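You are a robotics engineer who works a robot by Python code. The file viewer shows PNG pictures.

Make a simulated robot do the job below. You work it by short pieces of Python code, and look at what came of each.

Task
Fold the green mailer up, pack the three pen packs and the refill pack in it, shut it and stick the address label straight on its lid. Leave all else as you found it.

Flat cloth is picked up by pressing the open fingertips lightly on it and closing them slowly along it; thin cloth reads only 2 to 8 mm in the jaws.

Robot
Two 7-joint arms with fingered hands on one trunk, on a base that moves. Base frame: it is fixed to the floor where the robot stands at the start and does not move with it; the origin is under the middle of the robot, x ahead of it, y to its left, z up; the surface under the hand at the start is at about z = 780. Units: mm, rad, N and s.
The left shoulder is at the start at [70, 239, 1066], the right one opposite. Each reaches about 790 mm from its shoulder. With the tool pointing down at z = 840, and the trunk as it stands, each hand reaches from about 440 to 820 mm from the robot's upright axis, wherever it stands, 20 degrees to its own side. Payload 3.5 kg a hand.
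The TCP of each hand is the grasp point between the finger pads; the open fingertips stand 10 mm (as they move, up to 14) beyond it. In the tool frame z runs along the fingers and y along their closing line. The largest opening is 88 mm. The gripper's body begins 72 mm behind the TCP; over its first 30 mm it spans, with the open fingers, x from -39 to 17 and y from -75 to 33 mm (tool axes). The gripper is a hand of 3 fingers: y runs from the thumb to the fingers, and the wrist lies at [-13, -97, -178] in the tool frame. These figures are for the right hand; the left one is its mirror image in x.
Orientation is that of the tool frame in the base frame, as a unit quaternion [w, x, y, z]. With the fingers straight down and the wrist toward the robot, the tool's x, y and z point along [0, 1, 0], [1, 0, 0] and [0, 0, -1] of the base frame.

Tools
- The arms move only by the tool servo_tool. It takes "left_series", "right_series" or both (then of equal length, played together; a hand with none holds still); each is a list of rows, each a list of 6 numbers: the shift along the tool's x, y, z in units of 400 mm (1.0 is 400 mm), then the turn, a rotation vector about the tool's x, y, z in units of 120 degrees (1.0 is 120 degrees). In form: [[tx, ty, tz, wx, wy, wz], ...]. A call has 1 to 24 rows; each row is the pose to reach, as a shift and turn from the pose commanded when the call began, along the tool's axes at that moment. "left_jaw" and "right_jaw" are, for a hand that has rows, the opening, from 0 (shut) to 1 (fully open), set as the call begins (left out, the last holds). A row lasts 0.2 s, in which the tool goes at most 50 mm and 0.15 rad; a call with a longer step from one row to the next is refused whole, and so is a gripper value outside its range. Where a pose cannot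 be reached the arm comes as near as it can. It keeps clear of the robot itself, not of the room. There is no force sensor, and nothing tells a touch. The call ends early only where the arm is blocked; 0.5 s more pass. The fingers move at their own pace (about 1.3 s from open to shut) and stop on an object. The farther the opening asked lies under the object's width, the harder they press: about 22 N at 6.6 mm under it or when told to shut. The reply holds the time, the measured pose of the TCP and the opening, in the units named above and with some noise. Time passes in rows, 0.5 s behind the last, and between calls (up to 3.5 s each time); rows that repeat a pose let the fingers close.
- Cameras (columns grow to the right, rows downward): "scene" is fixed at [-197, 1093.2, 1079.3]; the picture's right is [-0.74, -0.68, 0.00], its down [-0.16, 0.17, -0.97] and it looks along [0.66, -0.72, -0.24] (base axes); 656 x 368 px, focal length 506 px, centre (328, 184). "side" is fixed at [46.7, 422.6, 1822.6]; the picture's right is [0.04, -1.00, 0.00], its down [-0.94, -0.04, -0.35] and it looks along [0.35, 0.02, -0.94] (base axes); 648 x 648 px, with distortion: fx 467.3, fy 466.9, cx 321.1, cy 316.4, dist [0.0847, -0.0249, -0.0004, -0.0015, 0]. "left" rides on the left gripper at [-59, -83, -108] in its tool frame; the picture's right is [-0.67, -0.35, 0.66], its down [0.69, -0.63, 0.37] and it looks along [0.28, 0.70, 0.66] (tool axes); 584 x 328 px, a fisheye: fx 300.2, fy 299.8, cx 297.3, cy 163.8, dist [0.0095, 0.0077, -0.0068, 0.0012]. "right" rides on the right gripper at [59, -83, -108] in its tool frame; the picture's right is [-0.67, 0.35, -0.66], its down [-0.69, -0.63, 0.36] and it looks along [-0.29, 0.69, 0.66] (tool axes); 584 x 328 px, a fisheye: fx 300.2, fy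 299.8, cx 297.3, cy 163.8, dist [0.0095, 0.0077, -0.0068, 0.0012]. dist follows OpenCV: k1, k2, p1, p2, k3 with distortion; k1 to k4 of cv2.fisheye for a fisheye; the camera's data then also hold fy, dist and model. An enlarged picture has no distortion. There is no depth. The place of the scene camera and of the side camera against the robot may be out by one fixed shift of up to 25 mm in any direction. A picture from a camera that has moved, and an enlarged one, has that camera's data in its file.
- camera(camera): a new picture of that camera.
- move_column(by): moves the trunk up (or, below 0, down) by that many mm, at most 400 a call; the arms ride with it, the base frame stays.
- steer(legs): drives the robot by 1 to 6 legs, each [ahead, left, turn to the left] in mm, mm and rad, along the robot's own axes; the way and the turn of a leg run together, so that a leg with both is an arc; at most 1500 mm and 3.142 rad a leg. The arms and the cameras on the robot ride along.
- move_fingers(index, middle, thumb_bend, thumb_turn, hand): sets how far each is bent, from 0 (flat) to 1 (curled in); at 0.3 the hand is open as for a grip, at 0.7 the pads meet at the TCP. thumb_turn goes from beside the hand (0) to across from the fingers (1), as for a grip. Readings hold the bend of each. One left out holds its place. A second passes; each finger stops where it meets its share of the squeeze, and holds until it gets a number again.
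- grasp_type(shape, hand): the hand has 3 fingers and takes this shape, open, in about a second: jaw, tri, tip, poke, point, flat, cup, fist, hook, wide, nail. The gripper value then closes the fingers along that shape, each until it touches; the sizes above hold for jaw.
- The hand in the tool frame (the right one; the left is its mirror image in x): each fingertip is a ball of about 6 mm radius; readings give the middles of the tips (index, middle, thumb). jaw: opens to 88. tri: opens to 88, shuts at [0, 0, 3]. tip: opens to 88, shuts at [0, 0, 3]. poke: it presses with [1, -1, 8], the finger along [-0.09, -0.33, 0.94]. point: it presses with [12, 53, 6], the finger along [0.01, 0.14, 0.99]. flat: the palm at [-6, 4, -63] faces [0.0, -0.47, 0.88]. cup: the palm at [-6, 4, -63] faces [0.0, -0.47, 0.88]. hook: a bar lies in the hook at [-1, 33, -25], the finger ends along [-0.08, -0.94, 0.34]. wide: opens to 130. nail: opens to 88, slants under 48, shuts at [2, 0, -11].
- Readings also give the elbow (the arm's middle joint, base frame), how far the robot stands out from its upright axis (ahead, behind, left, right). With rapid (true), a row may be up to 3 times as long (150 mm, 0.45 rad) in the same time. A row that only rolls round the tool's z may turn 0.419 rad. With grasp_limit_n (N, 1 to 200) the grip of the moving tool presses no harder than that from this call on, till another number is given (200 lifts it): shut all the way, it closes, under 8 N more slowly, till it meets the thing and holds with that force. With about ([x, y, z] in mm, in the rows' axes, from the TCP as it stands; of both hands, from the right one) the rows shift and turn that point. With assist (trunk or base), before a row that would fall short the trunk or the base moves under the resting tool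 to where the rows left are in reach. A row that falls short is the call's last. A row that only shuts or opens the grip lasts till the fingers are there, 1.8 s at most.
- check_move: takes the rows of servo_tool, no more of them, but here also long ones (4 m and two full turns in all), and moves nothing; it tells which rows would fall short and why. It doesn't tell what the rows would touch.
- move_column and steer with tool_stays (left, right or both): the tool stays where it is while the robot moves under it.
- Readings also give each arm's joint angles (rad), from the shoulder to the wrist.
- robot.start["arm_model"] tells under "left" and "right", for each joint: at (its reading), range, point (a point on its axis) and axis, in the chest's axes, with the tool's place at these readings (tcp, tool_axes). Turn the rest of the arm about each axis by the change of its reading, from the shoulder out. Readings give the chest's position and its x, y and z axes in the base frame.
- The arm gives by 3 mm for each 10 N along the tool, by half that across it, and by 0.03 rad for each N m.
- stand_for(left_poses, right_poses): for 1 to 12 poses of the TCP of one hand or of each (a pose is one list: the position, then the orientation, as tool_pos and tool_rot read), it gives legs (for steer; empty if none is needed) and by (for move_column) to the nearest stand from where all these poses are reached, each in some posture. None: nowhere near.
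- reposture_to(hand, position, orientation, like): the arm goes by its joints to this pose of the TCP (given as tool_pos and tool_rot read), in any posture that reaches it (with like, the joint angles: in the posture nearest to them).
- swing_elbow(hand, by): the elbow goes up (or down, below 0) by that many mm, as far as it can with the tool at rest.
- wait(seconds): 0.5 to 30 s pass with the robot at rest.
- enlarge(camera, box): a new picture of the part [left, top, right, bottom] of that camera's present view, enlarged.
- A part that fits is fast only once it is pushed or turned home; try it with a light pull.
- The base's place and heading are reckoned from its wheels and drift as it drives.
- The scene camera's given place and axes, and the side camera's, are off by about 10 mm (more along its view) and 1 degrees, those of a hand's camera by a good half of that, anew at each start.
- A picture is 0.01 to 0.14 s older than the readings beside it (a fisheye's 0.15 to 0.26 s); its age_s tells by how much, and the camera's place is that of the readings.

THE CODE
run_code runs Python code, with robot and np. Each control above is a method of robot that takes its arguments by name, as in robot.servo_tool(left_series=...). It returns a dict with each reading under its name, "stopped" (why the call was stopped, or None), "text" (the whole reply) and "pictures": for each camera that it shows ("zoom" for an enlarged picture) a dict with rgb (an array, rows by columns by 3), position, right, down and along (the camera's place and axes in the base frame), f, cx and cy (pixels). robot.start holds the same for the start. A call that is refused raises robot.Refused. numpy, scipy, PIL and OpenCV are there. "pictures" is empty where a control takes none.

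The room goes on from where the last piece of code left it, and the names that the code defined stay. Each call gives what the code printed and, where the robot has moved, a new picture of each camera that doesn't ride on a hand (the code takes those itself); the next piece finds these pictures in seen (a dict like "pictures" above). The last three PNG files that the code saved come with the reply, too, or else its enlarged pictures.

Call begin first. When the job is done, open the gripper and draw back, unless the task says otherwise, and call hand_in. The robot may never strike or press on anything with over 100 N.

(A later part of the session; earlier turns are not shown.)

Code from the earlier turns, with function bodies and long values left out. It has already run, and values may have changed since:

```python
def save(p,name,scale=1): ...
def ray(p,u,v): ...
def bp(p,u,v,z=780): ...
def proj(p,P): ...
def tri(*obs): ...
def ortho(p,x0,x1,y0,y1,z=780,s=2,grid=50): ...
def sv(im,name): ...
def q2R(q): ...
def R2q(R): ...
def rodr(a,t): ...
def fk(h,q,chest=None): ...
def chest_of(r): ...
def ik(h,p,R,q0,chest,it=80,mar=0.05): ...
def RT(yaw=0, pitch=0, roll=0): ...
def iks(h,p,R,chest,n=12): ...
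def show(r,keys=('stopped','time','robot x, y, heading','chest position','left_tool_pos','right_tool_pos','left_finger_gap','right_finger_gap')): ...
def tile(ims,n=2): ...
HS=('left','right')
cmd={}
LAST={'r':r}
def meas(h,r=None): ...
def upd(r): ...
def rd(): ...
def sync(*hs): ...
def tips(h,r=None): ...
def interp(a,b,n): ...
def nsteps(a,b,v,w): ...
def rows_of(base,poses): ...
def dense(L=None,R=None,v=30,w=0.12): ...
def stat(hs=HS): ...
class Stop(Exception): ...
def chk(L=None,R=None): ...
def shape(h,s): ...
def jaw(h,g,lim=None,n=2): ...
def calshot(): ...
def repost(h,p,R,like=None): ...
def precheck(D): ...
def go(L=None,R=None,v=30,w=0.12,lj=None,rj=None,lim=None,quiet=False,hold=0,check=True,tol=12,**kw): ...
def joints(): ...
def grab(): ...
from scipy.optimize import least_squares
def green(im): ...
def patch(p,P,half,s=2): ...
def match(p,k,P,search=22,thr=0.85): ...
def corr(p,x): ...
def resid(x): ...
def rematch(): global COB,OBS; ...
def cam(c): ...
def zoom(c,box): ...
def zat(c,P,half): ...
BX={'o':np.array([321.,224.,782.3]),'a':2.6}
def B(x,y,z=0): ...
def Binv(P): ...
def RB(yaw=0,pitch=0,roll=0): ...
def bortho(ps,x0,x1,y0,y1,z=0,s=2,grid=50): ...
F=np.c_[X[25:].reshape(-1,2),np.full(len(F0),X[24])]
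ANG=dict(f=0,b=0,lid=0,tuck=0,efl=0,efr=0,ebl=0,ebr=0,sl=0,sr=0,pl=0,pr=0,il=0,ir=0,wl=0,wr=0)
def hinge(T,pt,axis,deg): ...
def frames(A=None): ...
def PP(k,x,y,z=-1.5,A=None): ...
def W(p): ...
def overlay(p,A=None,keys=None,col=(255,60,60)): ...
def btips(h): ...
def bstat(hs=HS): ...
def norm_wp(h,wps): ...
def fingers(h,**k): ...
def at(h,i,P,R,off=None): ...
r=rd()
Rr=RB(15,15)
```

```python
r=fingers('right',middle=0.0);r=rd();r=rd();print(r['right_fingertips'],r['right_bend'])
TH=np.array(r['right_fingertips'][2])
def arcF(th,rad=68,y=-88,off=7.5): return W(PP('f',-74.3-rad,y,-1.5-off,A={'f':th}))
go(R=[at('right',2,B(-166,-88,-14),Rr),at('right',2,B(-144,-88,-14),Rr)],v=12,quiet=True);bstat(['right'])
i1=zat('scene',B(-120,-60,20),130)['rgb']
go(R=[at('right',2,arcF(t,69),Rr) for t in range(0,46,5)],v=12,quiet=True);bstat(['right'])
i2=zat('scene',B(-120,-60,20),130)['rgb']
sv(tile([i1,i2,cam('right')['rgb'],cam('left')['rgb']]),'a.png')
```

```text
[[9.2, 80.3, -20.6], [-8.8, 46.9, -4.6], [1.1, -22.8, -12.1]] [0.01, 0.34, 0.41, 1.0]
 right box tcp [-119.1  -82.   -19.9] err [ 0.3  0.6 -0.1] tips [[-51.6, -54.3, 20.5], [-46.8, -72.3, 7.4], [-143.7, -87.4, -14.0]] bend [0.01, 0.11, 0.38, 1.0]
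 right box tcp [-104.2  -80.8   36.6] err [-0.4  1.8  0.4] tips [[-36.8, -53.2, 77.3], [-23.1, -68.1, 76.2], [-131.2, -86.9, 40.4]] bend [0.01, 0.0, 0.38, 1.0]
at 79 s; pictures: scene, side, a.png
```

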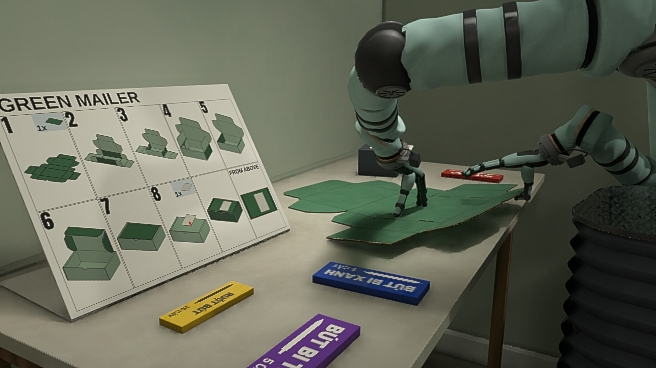

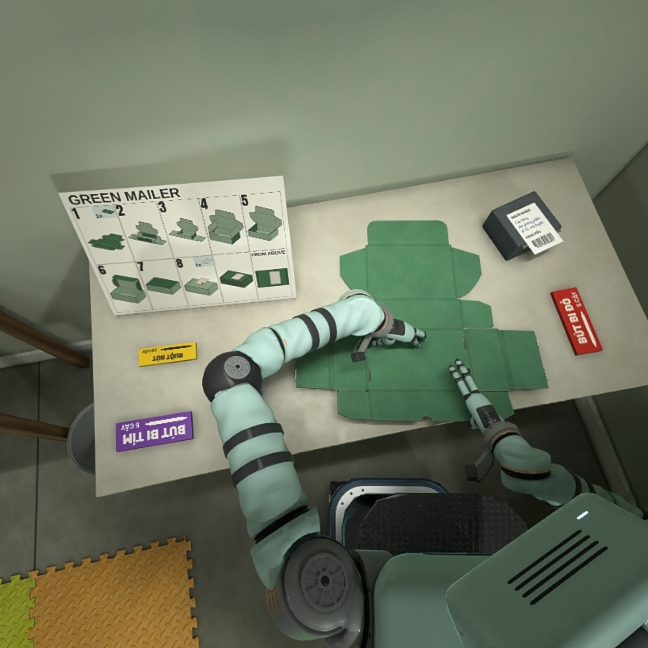

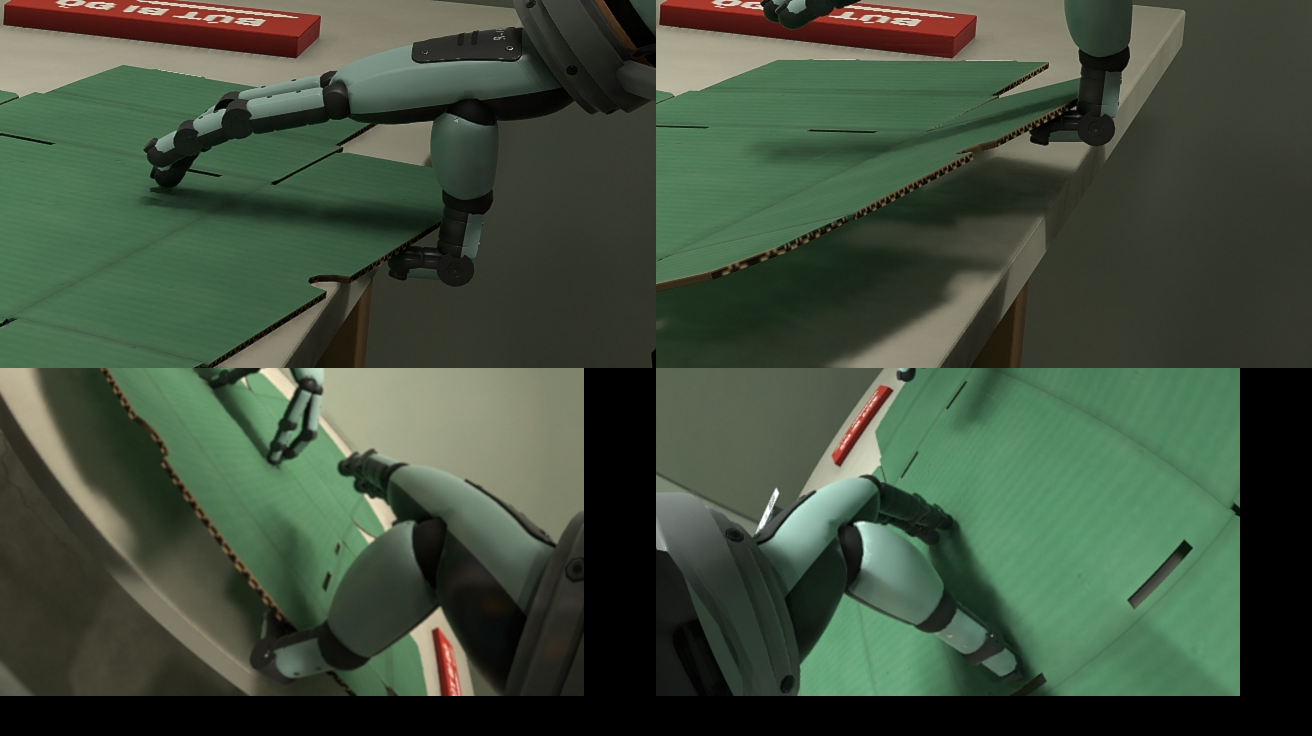

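```python
bstat()
save(zat('scene',B(0,0,20),330),'b.png',2)
go(R=[at('right',2,arcF(t,69),Rr) for t in range(40,-6,-5)],v=12,quiet=True)
go(L=B(35,45,30),v=15,quiet=True)
z=zat('side',B(-30,0,0),300);sv(overlay(z),'a.png')
go(L=[(B(-25,40,30),RB(-90))],v=25,quiet=True)
go(L=B(-25,40,5),v=12,quiet=True);bstat()
```

```text
left box tcp [35.2 45.6 13.5] err [0.2 0.6 6.5] tips [[30.7, -3.8, 12.3], [44.4, -4.5, 12.0], [35.1, 96.5, 12.7]] bend [0.3, 0.3, 0.0, 0.97]
 right box tcp [-104.2  -80.8   36.6] err [-0.4  1.8  0.4] tips [[-36.8, -53.2, 77.3], [-23.1, -68.1, 76.2], [-131.2, -86.9, 40.4]] bend [0.01, 0.0, 0.38, 1.0]
 left box tcp [-25.4  42.4   9.5] err [-0.4  2.4  4.5] tips [[-30.7, -5.8, 7.7], [-16.3, -8.0, 6.9], [-25.1, 93.5, 7.6]] bend [0.31, 0.3, 0.3, 0.97]
 right box tcp [-117.1  -81.4  -17.9] err [-1.8  0.4  0.9] tips [[-49.6, -53.8, 22.7], [-35.9, -68.6, 21.4], [-140.9, -86.1, -11.9]] bend [0.01, 0.0, 0.38, 1.0]
at 85 s; pictures: scene, side, b.png, a.png
```

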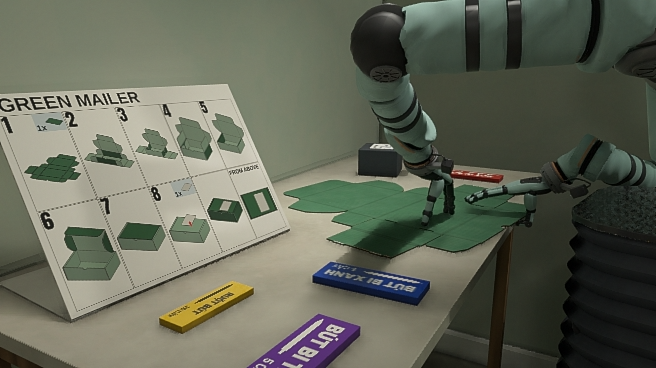

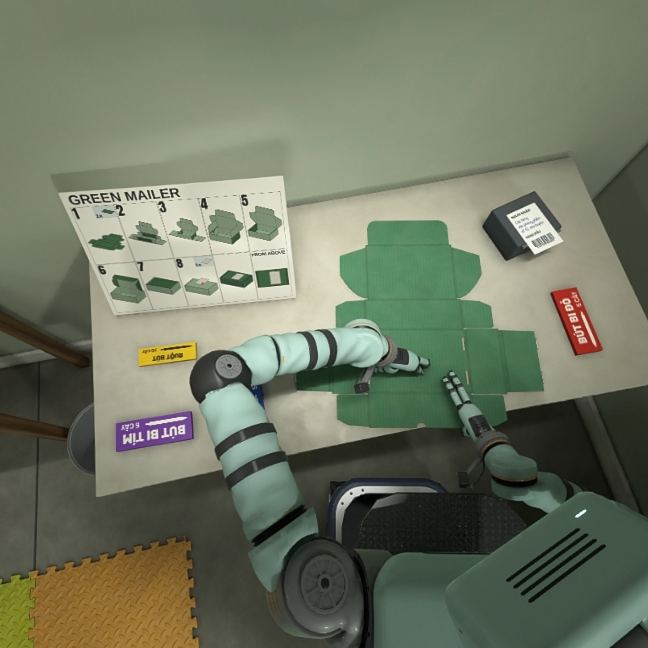

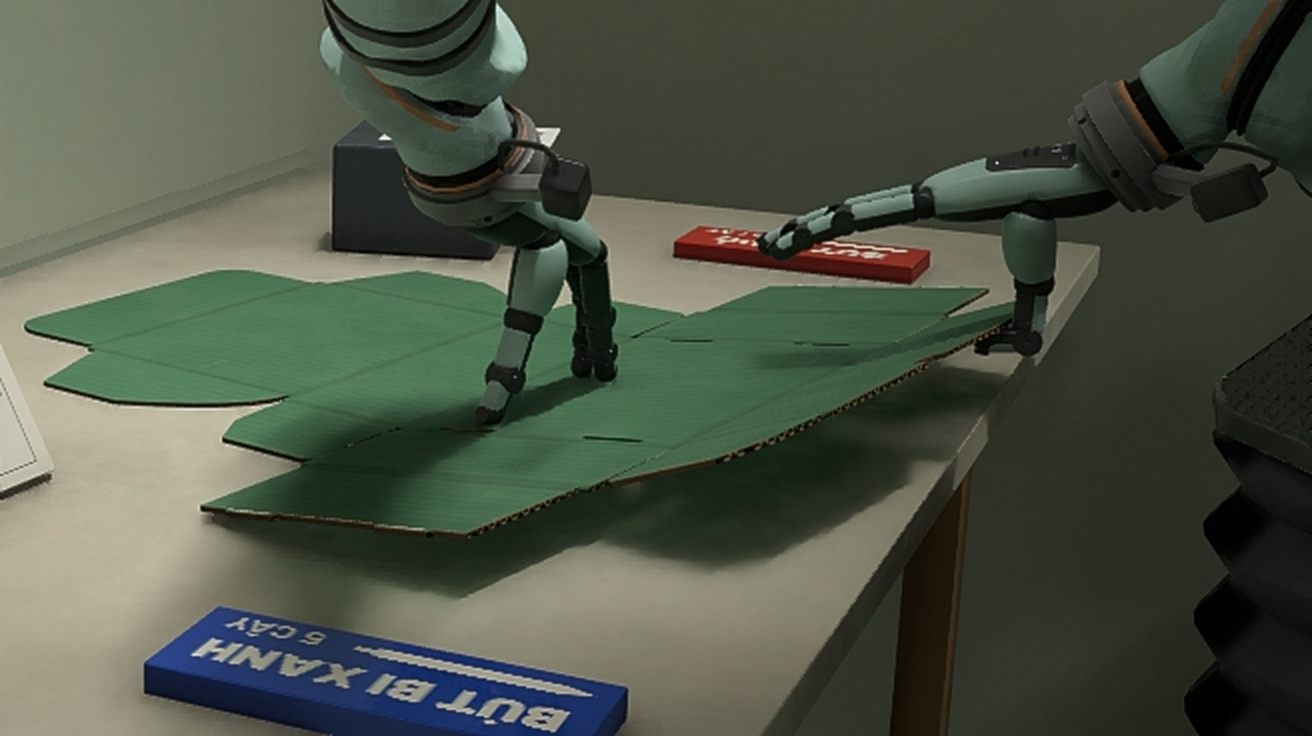

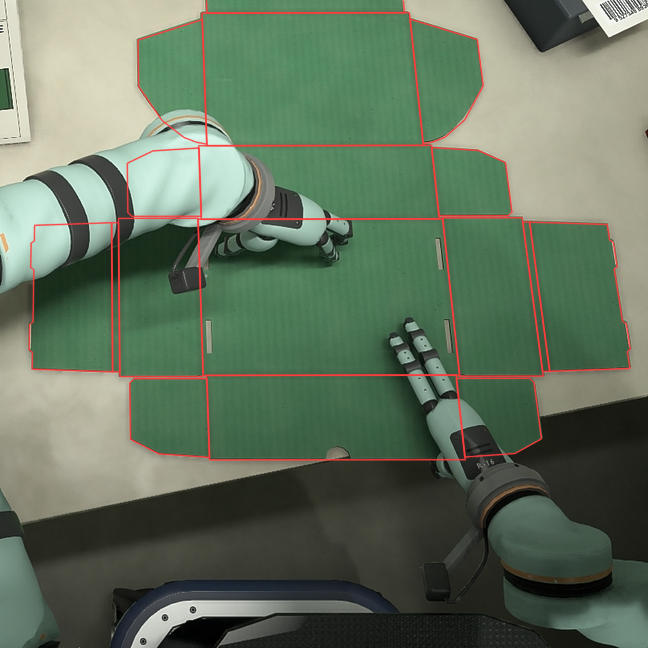

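```python
go(R=[at('right',2,arcF(t,69),Rr) for t in range(0,31,5)],v=12,quiet=True);bstat()
i1=zat('scene',B(-80,-20,30),170)['rgb']
go(R=[at('right',2,arcF(t,68),Rr) for t in range(35,61,5)],v=12,quiet=True);bstat()
i2=overlay(zat('scene',B(-80,-20,30),170),{'f':60},['f','floor'])
sv(tile([i1,i2,cam('right')['rgb'],cam('left')['rgb']]),'a.png')
```

```text
left box tcp [-25.1  42.2   9.9] err [-0.1  2.2  4.9] tips [[-30.5, -5.9, 8.4], [-16.1, -8.1, 7.7], [-24.7, 93.4, 7.6]] bend [0.31, 0.3, 0.3, 0.97]
 right box tcp [-112.8  -82.8   19. ] err [ 1.2  0.5 -1.6] tips [[-45.4, -55.1, 59.7], [-31.6, -69.9, 58.5], [-137.9, -89.3, 23.4]] bend [0.01, 0.0, 0.38, 1.0]
 left box tcp [-25.   42.1   9.8] err [0.  2.1 4.8] tips [[-30.3, -6.0, 8.1], [-16.6, -8.5, 7.4], [-24.7, 93.3, 7.7]] bend [0.31, 0.3, 0.3, 0.97]
 right box tcp [-89.8 -83.3  49.1] err [-0.1 -1.7 -0.1] tips [[-22.4, -55.6, 89.8], [-8.6, -70.4, 88.6], [-115.8, -90.1, 53.6]] bend [0.01, 0.0, 0.38, 1.0]
at 88 s; pictures: scene, side, a.png
```

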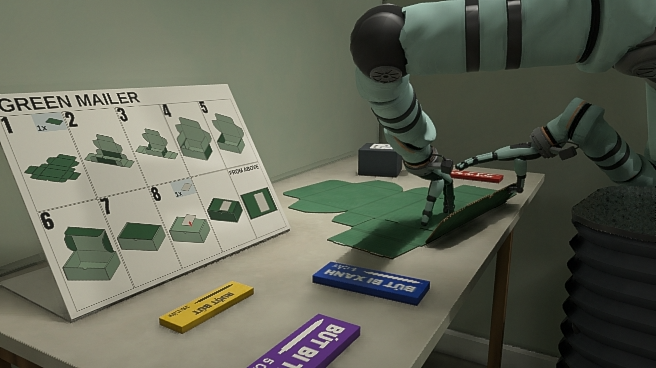

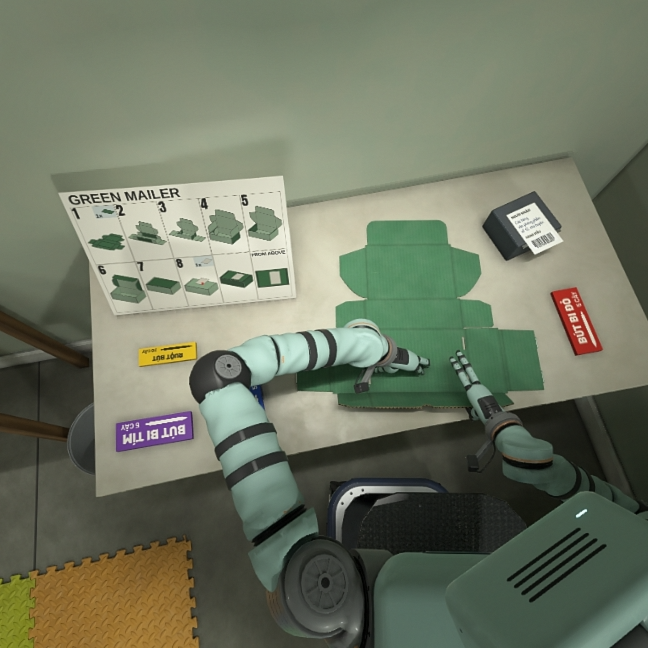

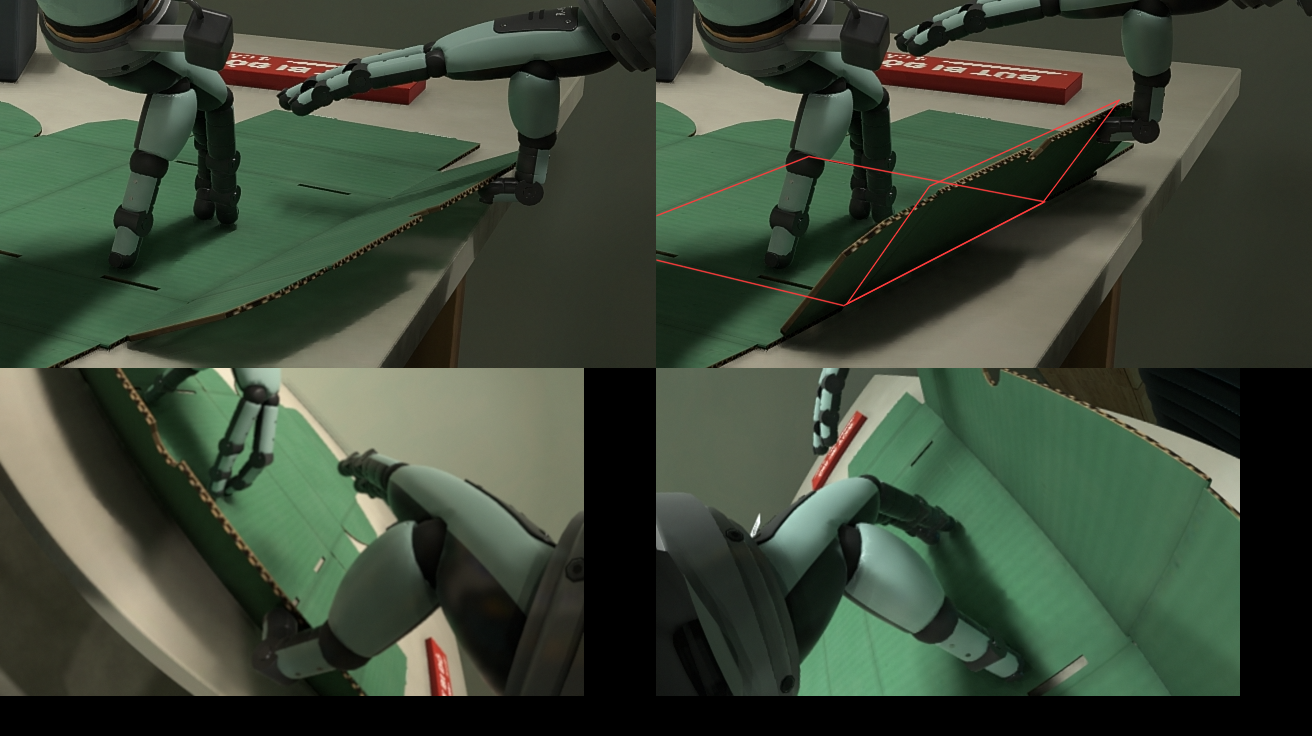

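```python
go(R=[at('right',2,arcF(t,66),Rr) for t in range(65,96,5)],v=12,quiet=True);bstat()
i1=overlay(zat('scene',B(-80,20,30),170),{'f':95},['f','floor'])
go(R=[at('right',2,arcF(t,60),Rr) for t in range(90,39,-10)],v=12,quiet=True);bstat()
zz=zat('scene',B(-80,20,30),170);i2=overlay(zz,{'f':60},['f','floor'])
zs=zat('side',B(-80,0,30),220)
sv(tile([i1,i2]),'a.png');sv(overlay(zs,{'f':60},['f','floor']),'b.png')
```

```text
left box tcp [-24.3  41.    8.3] err [0.7 1.  3.3] tips [[-29.4, -7.2, 6.7], [-13.9, -9.9, 6.2], [-24.4, 91.0, 6.4]] bend [0.31, 0.3, 0.35, 0.97]
 right box tcp [-50.1 -81.8  61.6] err [-0.1 -0.6  1.2] tips [[17.2, -54.2, 102.4], [31.0, -69.0, 101.2], [-77.7, -88.1, 65.4]] bend [0.01, 0.0, 0.38, 1.0]
 left box tcp [-24.   40.7   8.3] err [1.  0.7 3.3] tips [[-29.0, -7.5, 6.7], [-14.4, -9.6, 6.0], [-24.0, 90.7, 6.4]] bend [0.31, 0.3, 0.35, 0.97]
 right box tcp [-99.  -81.7  30.2] err [-1.6  0.1  2.7] tips [[-31.7, -54.0, 71.0], [-17.9, -68.8, 69.8], [-122.7, -87.0, 36.0]] bend [0.01, 0.0, 0.38, 1.0]
at 92 s; pictures: scene, side, a.png, b.png
```

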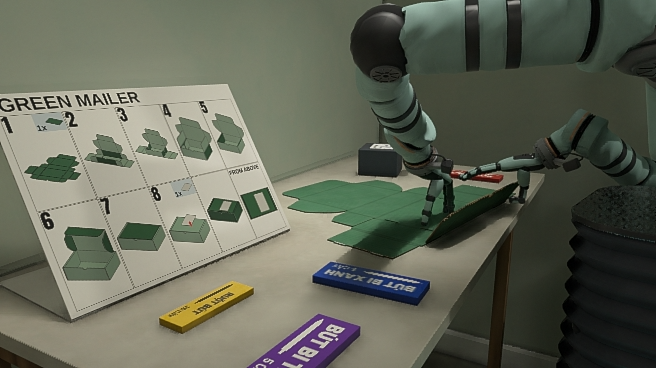

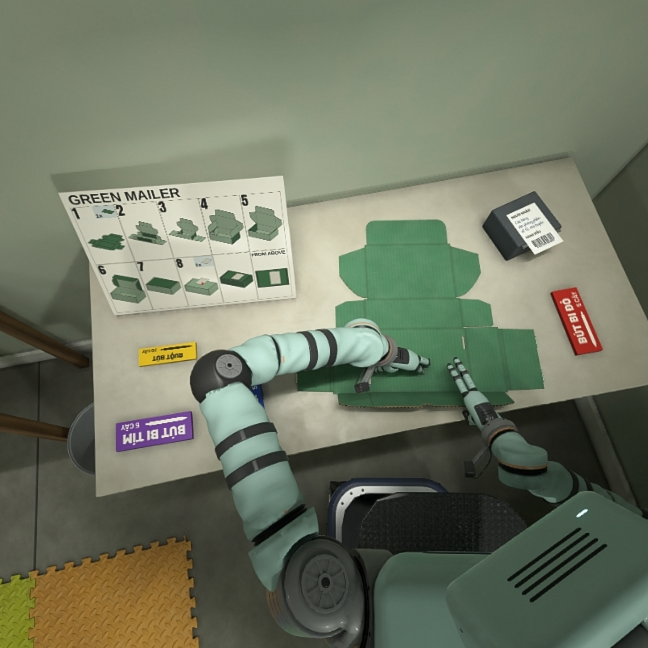

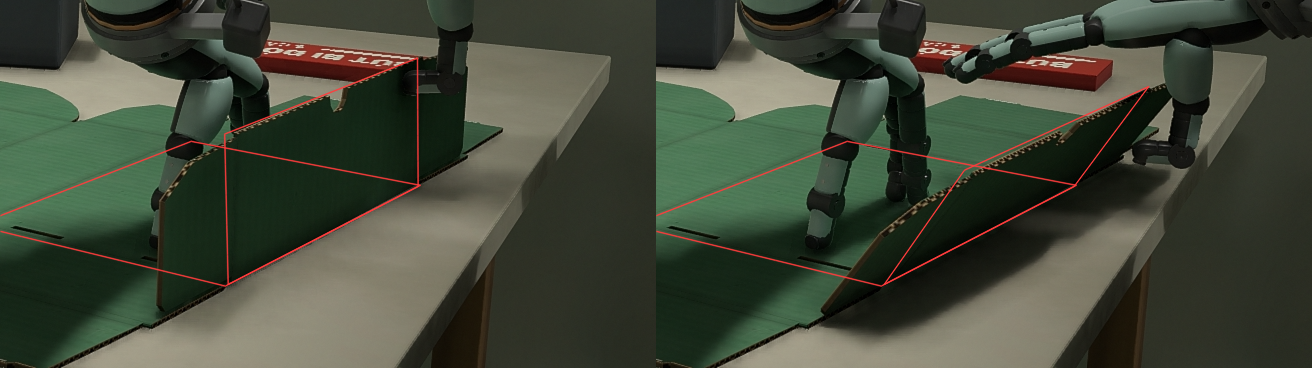

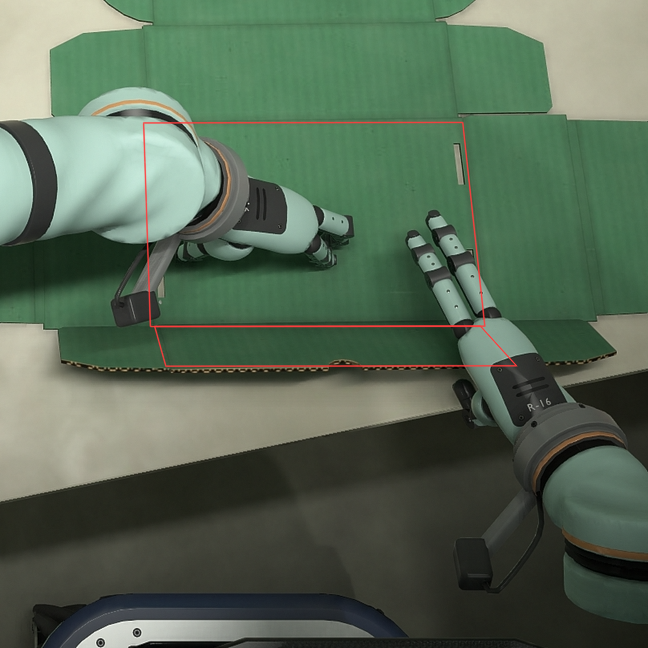

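```python
BX0=dict(o=BX['o'].copy(),a=BX['a']);FB=Binv(F)
def locate(idx=None,search=10,apply=True):
    z=zat('side',B(90,0,0),330);src=[];dst=[]
    for k in (idx if idx is not None else range(len(FB))):
        P=W(FB[k]);m=match(z,k,P,search=search,thr=.88)
        if m: src.append(FB[k][:2]);dst.append((P+m[2])[:2])
    src=np.array(src);dst=np.array(dst)
    def f(x):
        a=np.radians(x[2]);return (src@np.array([[np.cos(a),np.sin(a)],[-np.sin(a),np.cos(a)]])+x[:2]-dst).ravel()
    s=least_squares(f,[BX['o'][0],BX['o'][1],BX['a']],loss='cauchy',f_scale=.5)
    print('locate',len(src),np.round(s.x,2).tolist(),'med res',round(np.median(np.abs(s.fun)),2))
    if apply: BX['o'][:2]=s.x[:2];BX['a']=float(s.x[2])
go(L=[B(-25,40,30),B(25,55,30)],v=20,quiet=True)
locate(list(range(20))+[22,23])
go(L=(B(25,55,3),RB(-90)),v=12,quiet=True)
Rr=RB(5,15)
go(R=[at('right',2,arcF(40,60,y=-50),Rr)],v=15,quiet=True)
go(R=[at('right',2,arcF(t,64,y=-50),Rr) for t in range(50,131,8)],v=12,quiet=True);bstat()
i1=overlay(zat('scene',B(-60,20,30),170),{'f':130},['f','floor'])
go(R=[at('right',2,arcF(t,62,y=-50),Rr) for t in range(120,59,-10)],v=12,quiet=True);bstat()
zz=zat('scene',B(-60,20,30),170);i2=overlay(zz,{'f':90},['f','floor'])
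locate(list(range(20))+[22,23])
sv(tile([i1,i2]),'a.png')
```

```text
locate 16 [326.06, 221.41, 3.43] med res 0.12
 left box tcp [25.3 55.2  9.4] err [0.3 0.2 6.4] tips [[20.1, 7.0, 7.8], [35.4, 2.4, 7.5], [24.8, 106.6, 8.6]] bend [0.31, 0.28, 0.35, 0.97]
 right box tcp [-15.6 -49.8  48.8] err [-0.9 -0.8  2.3] tips [[55.9, -34.4, 89.0], [66.8, -51.4, 87.7], [-43.8, -51.2, 53.3]] bend [0.01, 0.0, 0.38, 1.0]
 left box tcp [25.4 52.4  9.1] err [ 0.4 -2.6  6.1] tips [[20.2, 4.2, 7.5], [33.0, 4.7, 7.6], [25.4, 99.3, 7.6]] bend [0.31, 0.32, 0.38, 0.97]
 right box tcp [-84.4 -48.5  43.9] err [-0.9 -0.  -0.2] tips [[-13.1, -32.9, 84.3], [-2.1, -49.9, 83.0], [-109.4, -50.0, 50.5]] bend [0.01, 0.0, 0.38, 1.0]
locate 15 [328.22, 220.53, 4.17] med res 0.19
at 105 s; pictures: scene, side, a.png
```

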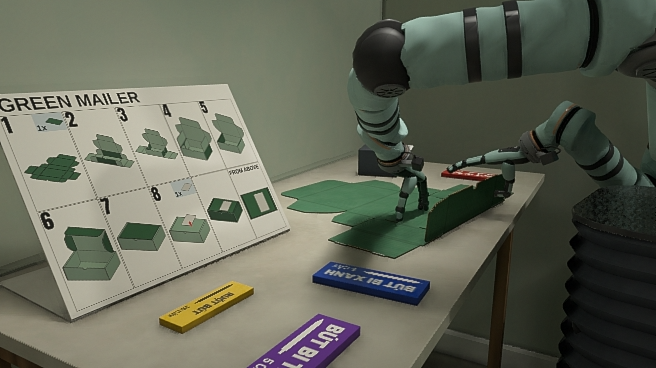

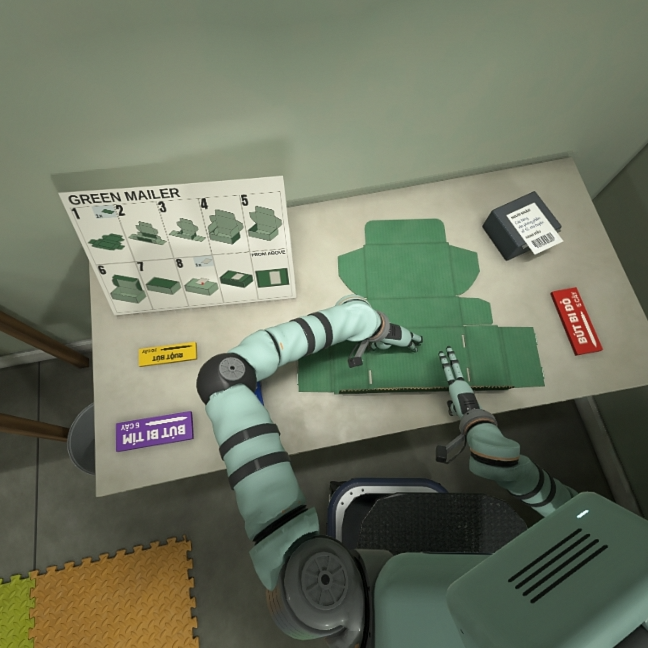

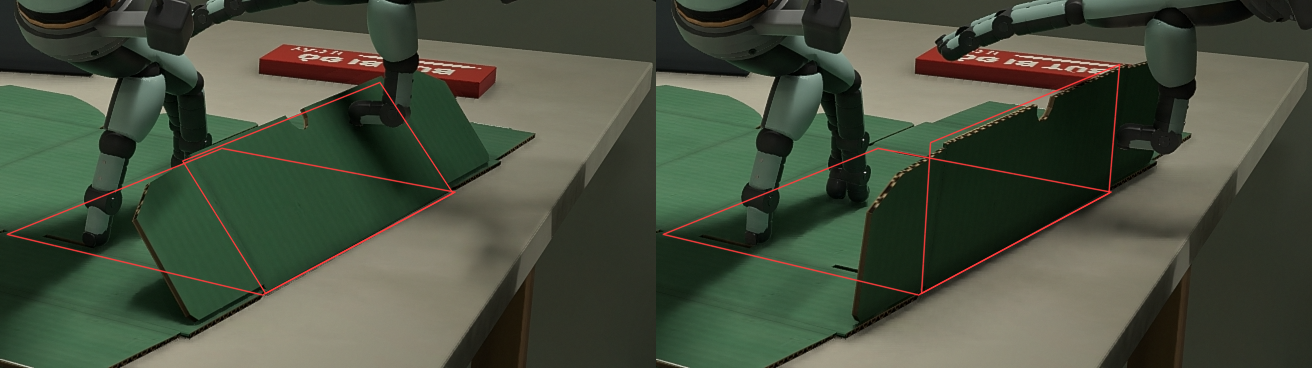

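```python
ANG['f']=88
go(R=[at('right',2,B(-100,-50,95),Rr),at('right',2,B(20,-150,100),RB(40,5))],L=[B(25,55,60),(B(15,10,70),RB(-45))],quiet=True)
r=upd(robot.move_column(by=-100,tool_stays='both'));show(r);print(r['chest axes']);rd();stat();joints()
sync()
Rr=RB(50,0)
go(R=[at('right',2,B(150,-185,50),Rr)],L=[(B(15,0,40),RB(-45))]);joints()
locate(list(range(20))+[22,23])
```

```text
{'stopped': None, 'time': 110.9, 'robot x, y, heading': [-145.0, 193.3, 0.049], 'chest position': [-72.0, 196.3, 1012.3], 'left_tool_pos': [342.9, 231.5, 853.0], 'right_tool_pos': [378.4, 88.0, 873.6], 'left_finger_gap': 84.7, 'right_finger_gap': 87.8}
[[0.9451, 0.0443, -0.3239], [-0.0467, 0.9989, 0.0004], [0.3236, 0.0148, 0.9461]]
 left tcp [341.2 232.2 852.3] err [-1.3  0.6  0. ] rot err [ 0.2 -0.3 -0.1] gap 84.7 tips [[374.0, 196.6, 849.9], [384.3, 205.9, 849.6], [303.0, 265.4, 850.7]]
 right tcp [377.5  88.3 872.3] err [1.  0.1 0.7] rot err [ 0.2  0.2 -0.1] gap 88.2 tips [[428.1, 149.1, 900.2], [446.3, 142.7, 897.0], [360.1, 72.5, 883.0]]
  left [2.203, 1.014, -1.747, 2.183, 1.401, -0.92, 1.377] elbow [220.6, 567.3, 1134.0]
  right [1.021, 0.826, -0.253, 2.21, 1.689, -1.946, 0.995] elbow [206.6, -200.5, 865.1]
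 left tcp [344.  222.2 821.3] err [ 0.8  0.6 -1. ] rot err [0.  0.3 0.1] gap 84.7 tips [[376.9, 186.7, 818.7], [387.2, 196.1, 818.3], [305.6, 255.2, 819.9]]
 right tcp [503.8  63.9 818.9] err [-1.3 -0.8 -0.7] rot err [-0.1  0.   0.2] gap 88.2 tips [[543.9, 134.6, 839.6], [562.8, 131.3, 835.7], [490.0, 46.1, 831.6]]
  left [2.136, 0.951, -1.749, 2.162, 1.3, -0.934, 1.457] elbow [235.0, 556.1, 1113.7]
  right [1.147, 0.648, -0.225, 1.552, 1.651, -1.864, 0.307] elbow [235.1, -145.4, 859.5]
locate 16 [328.31, 220.49, 4.17] med res 0.19
at 113 s; pictures: scene, side, 219_zoom.png
```

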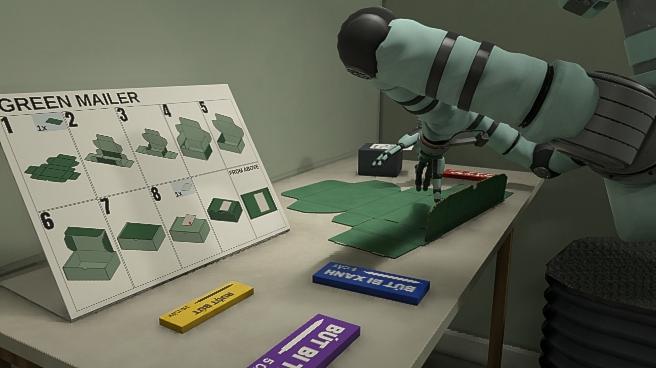

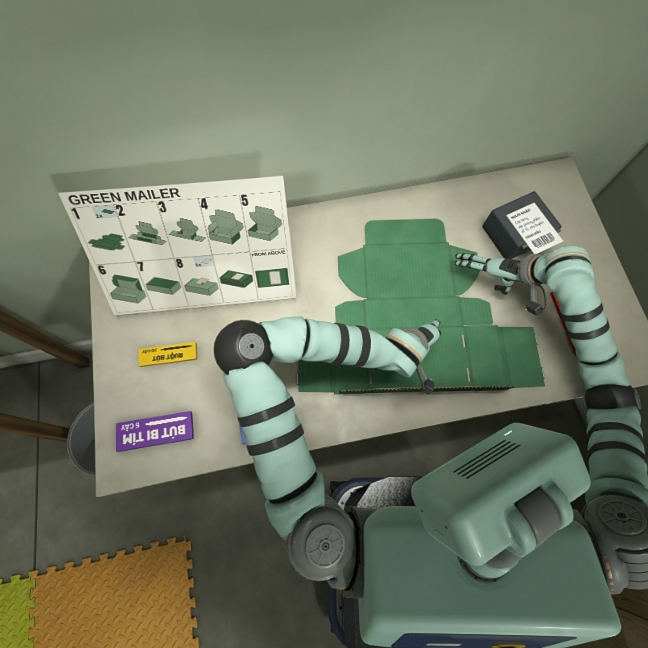

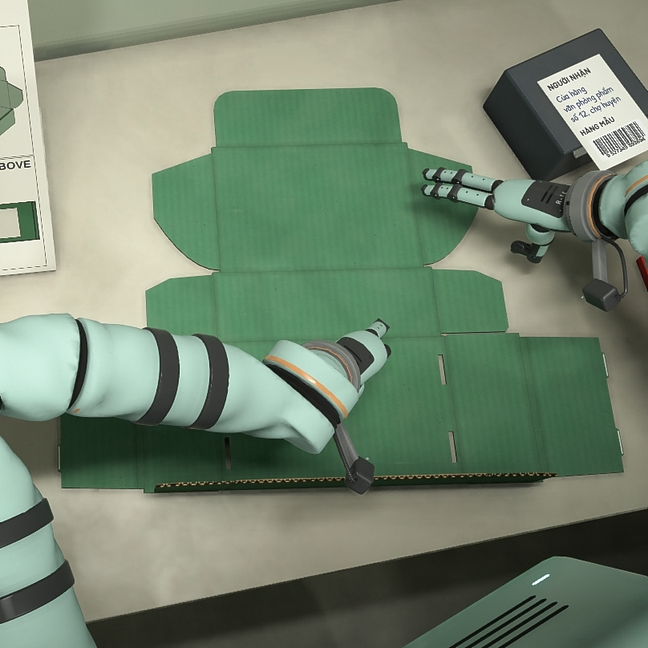

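```python
def elbow(h,by):
    r=upd(robot.swing_elbow(hand=h,by=by));print(' elbow',h,r[h+'_elbow'],r[h+'_joint angles'],r['stopped']);return r
elbow('right',150)
_go=go
def go(*a,**k):
    r=_go(*a,**k)
    for h in HS:
        if r[h+'_elbow'][2]<890: print('LOW ELBOW',h,r[h+'_elbow'])
    return r
go(L=B(15,0,4),v=12,quiet=True)
E=np.array([196.,-160.3]);nrm=np.array([0.52,0.854])
Rr=RB(55,0)
for z in (20,9,7,5,3):
    go(R=at('right',2,B(*(E-nrm*14),z),Rr),v=15,quiet=True);bstat(['right'])
joints()
save(zat('side',B(*E,0),80),'a.png');save(cam('right'),'b.png',1.6)
```

```text
elbow right [240.6, -214.9, 1006.2] [1.569, 1.126, -1.134, 1.574, 1.918, -1.077, 0.155] None
 right box tcp [ 202.1 -154.7    6.8] err [-0.2 -0.4 -0.5] tips [[241.5, -83.7, 27.9], [260.4, -86.9, 24.0], [188.5, -172.7, 19.5]] bend [0.01, 0.0, 0.38, 1.0]
 right box tcp [ 202.5 -154.2   -3.9] err [ 0.2  0.  -0.2] tips [[242.0, -83.3, 17.2], [260.9, -86.4, 13.3], [188.9, -172.2, 8.8]] bend [0.01, 0.0, 0.38, 1.0]
 right box tcp [ 203.6 -154.8   -5.5] err [ 1.3 -0.5  0.2] tips [[243.0, -83.8, 15.6], [261.9, -87.0, 11.7], [189.9, -172.8, 7.2]] bend [0.01, 0.0, 0.38, 1.0]
 right box tcp [ 202.7 -154.4   -6.8] err [ 0.4 -0.1  0.9] tips [[242.1, -83.4, 14.3], [261.1, -86.5, 10.4], [189.1, -172.3, 5.9]] bend [0.01, 0.0, 0.39, 1.0]
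 right box tcp [ 203.2 -155.    -7.7] err [ 1.  -0.7  2. ] tips [[242.7, -84.0, 13.4], [261.6, -87.2, 9.5], [190.3, -172.1, 4.2]] bend [0.01, 0.0, 0.39, 1.0]
  left [2.033, 0.925, -1.749, 2.159, 1.145, -0.944, 1.527] elbow [241.8, 558.4, 1086.4]
  right [1.532, 0.935, -1.129, 1.281, 1.984, -1.066, -0.12] elbow [264.9, -175.3, 971.9]
at 120 s; pictures: scene, side, a.png, b.png
```

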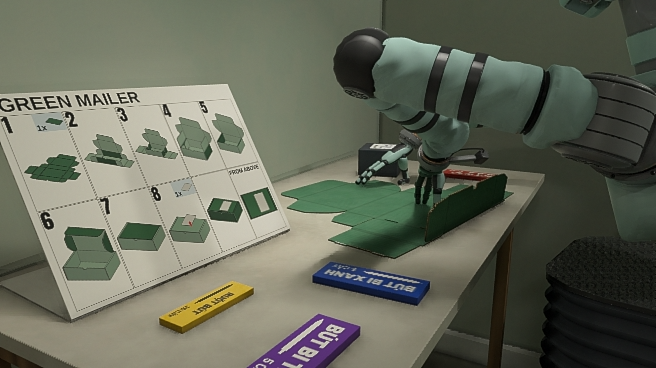

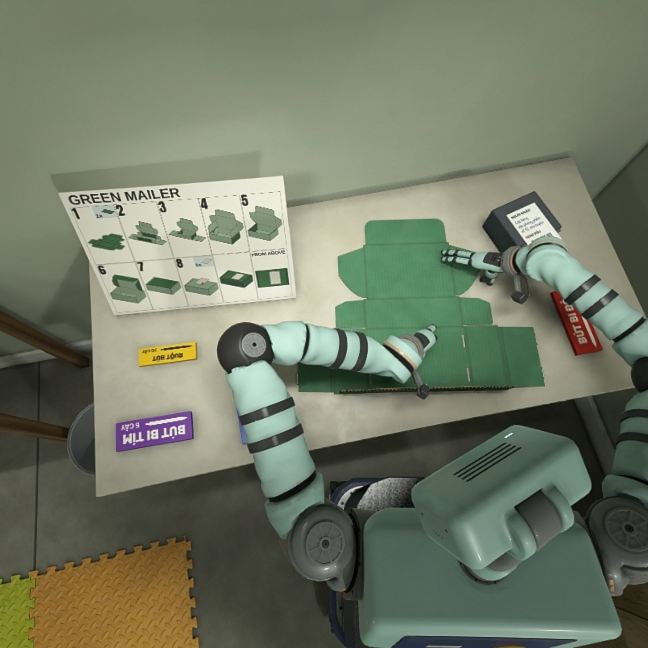

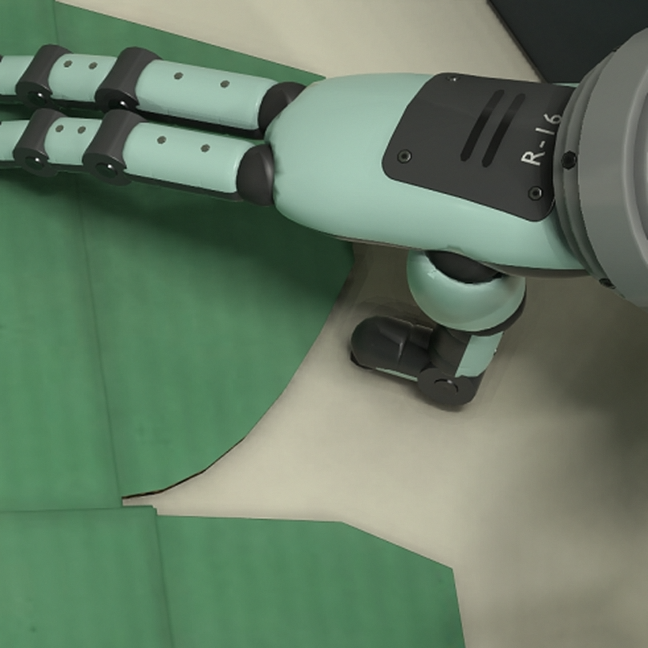

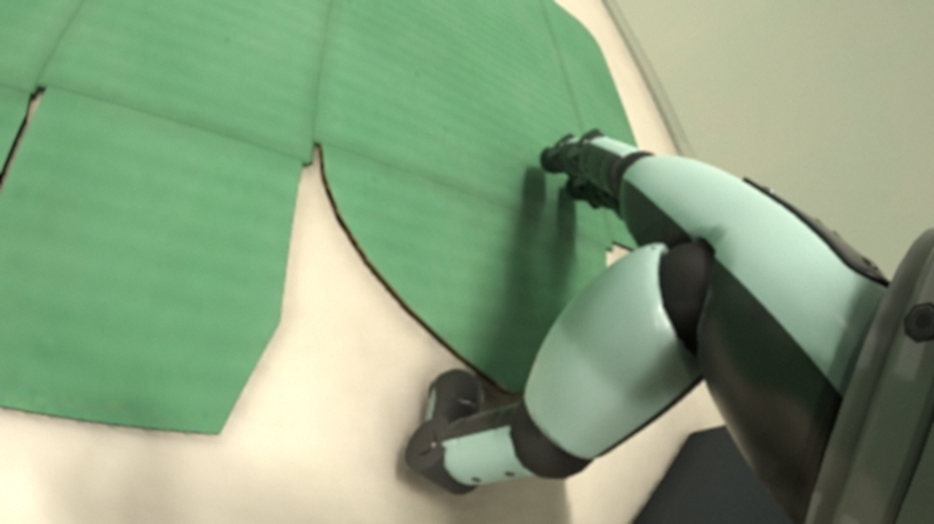

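```python
ims=[]
for d in (-6,-2,2,6):
    go(R=at('right',2,B(*(E+nrm*d),4.5),Rr,TH),v=4,quiet=True);bstat(['right'])
    ims.append(zoom('right',[200,190,400,302])['rgb'])
sv(tile(ims),'a.png')
save(zat('scene',B(*E,10),100),'b.png',1.5)
locate(list(range(20))+[22,23],apply=False)
```

```text
right box tcp [ 208.4 -148.    -7.3] err [ 1.5 -0.6  0.3] tips [[247.8, -77.0, 13.8], [266.7, -80.1, 9.9], [195.1, -164.6, 5.1]] bend [0.01, 0.0, 0.38, 1.0]
 right box tcp [ 208.7 -145.1   -7.2] err [-0.3 -1.1  0.4] tips [[248.1, -74.1, 13.9], [267.0, -77.2, 10.0], [195.1, -163.5, 4.5]] bend [0.01, 0.0, 0.38, 1.0]
 right box tcp [ 211.2 -142.2   -6.2] err [ 0.2 -1.7  1.4] tips [[250.7, -71.3, 14.9], [269.6, -74.4, 11.0], [195.4, -163.1, 4.4]] bend [0.01, 0.0, 0.38, 1.0]
 right box tcp [ 213.4 -138.6   -6.8] err [ 0.3 -1.5  0.8] tips [[252.8, -67.6, 14.1], [271.8, -70.7, 10.2], [199.2, -158.8, 5.9]] bend [0.01, 0.0, 0.38, 1.0]
locate 15 [329.35, 219.93, 5.25] med res 0.33
at 126 s; pictures: scene, side, a.png, b.png
```

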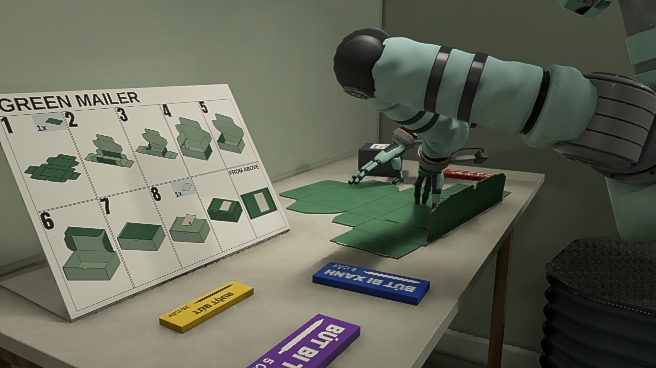

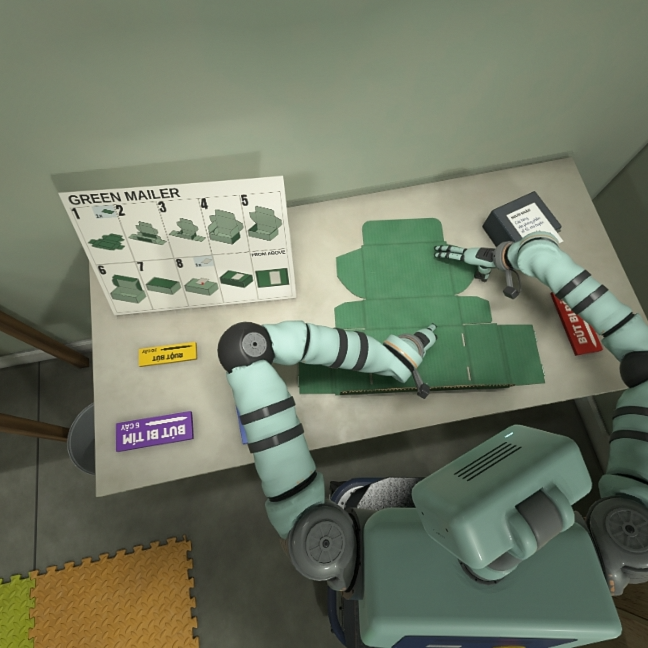

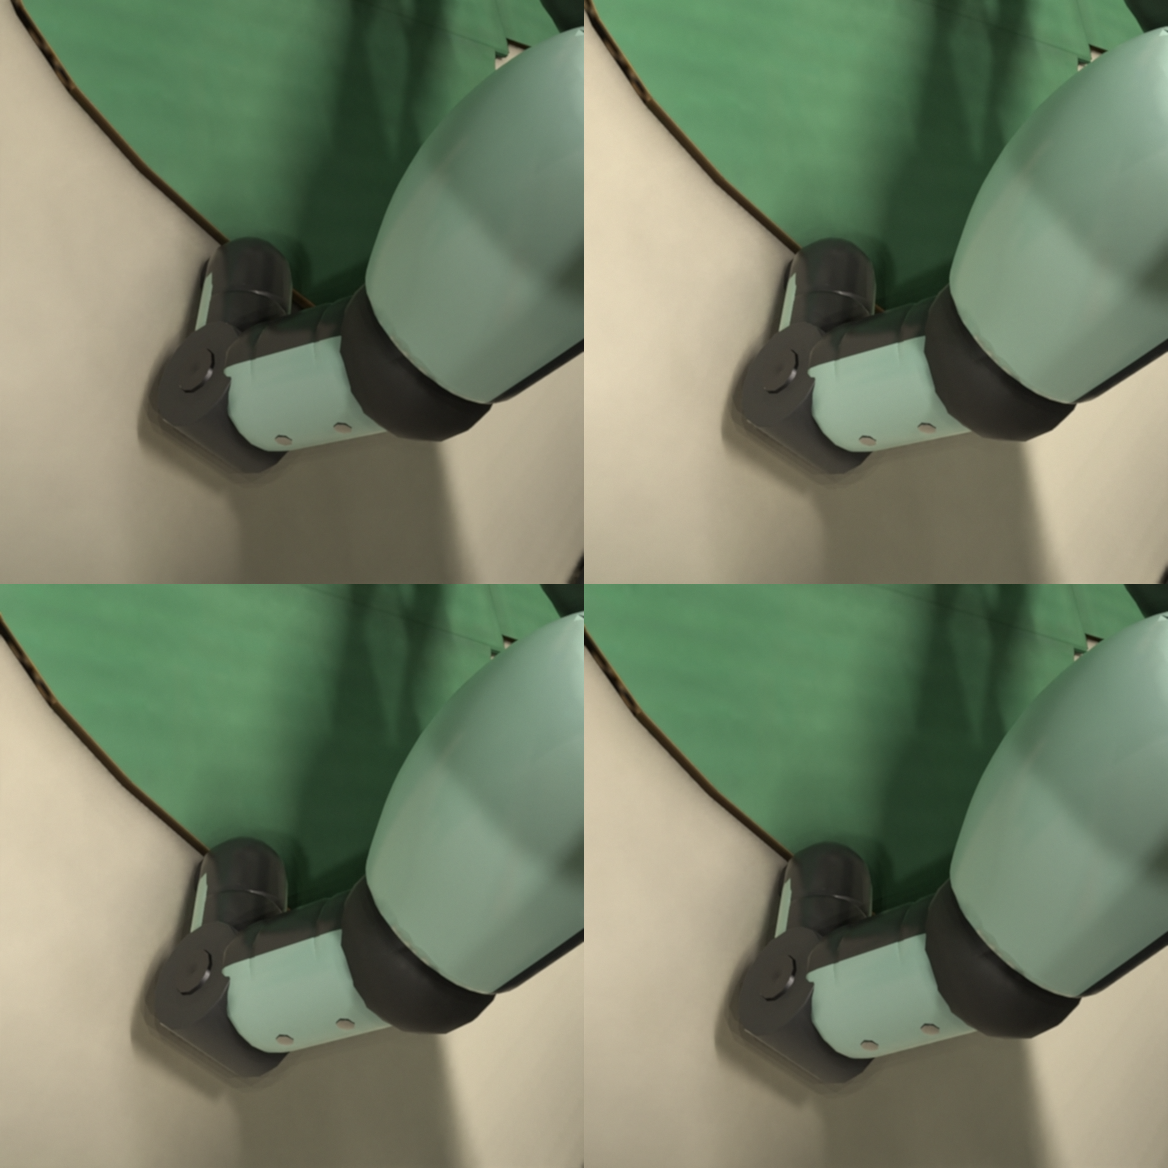

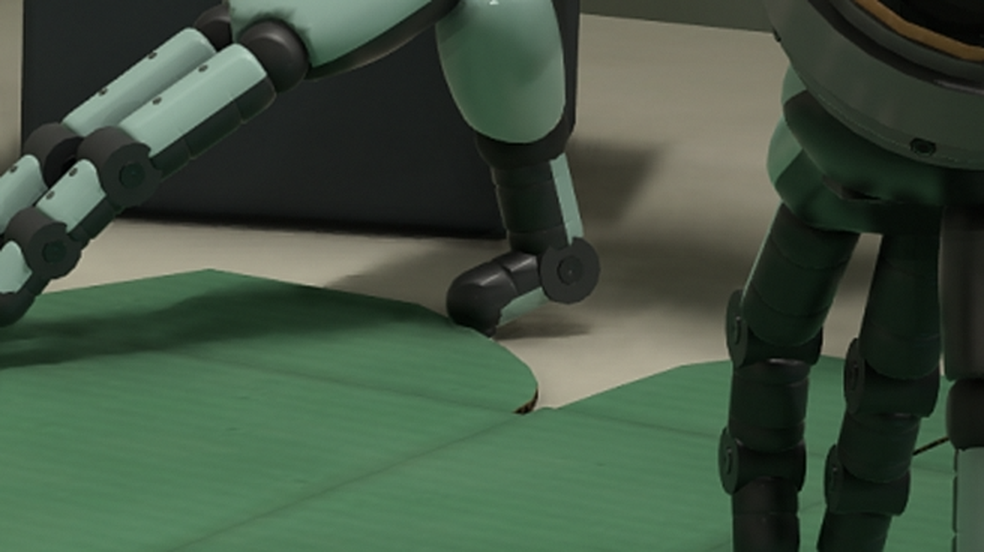

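```python
ims=[]
for d,z,pt in ((6,8,3),(6.5,13,7),(7.5,20,12)):
    go(R=at('right',2,B(*(E+nrm*d),z),RB(55,pt),TH),v=2,w=0.03,quiet=True);bstat(['right'])
    ims.append(zat('scene',B(*E,10),100)['rgb'])
ims.append(cam('right')['rgb'])
sv(tile(ims),'a.png')
```

```text
right box tcp [ 213.1 -137.8   -3.8] err [-0.3 -1.1 -0.9] tips [[251.6, -67.4, 21.0], [270.6, -70.4, 17.6], [198.9, -158.6, 5.4]] bend [0.01, 0.0, 0.38, 1.0]
 right box tcp [ 213.8 -135.7    3.2] err [-0.3 -0.1 -0.6] tips [[251.3, -67.1, 33.6], [270.5, -69.9, 30.7], [199.9, -153.8, 12.6]] bend [0.01, 0.0, 0.39, 1.0]
 right box tcp [ 215.5 -134.6   13.4] err [ 0.4 -0.4  0.5] tips [[251.3, -68.6, 50.7], [270.6, -71.2, 48.7], [201.2, -153.4, 20.7]] bend [0.01, 0.0, 0.39, 1.0]
at 130 s; pictures: scene, side, a.png
```

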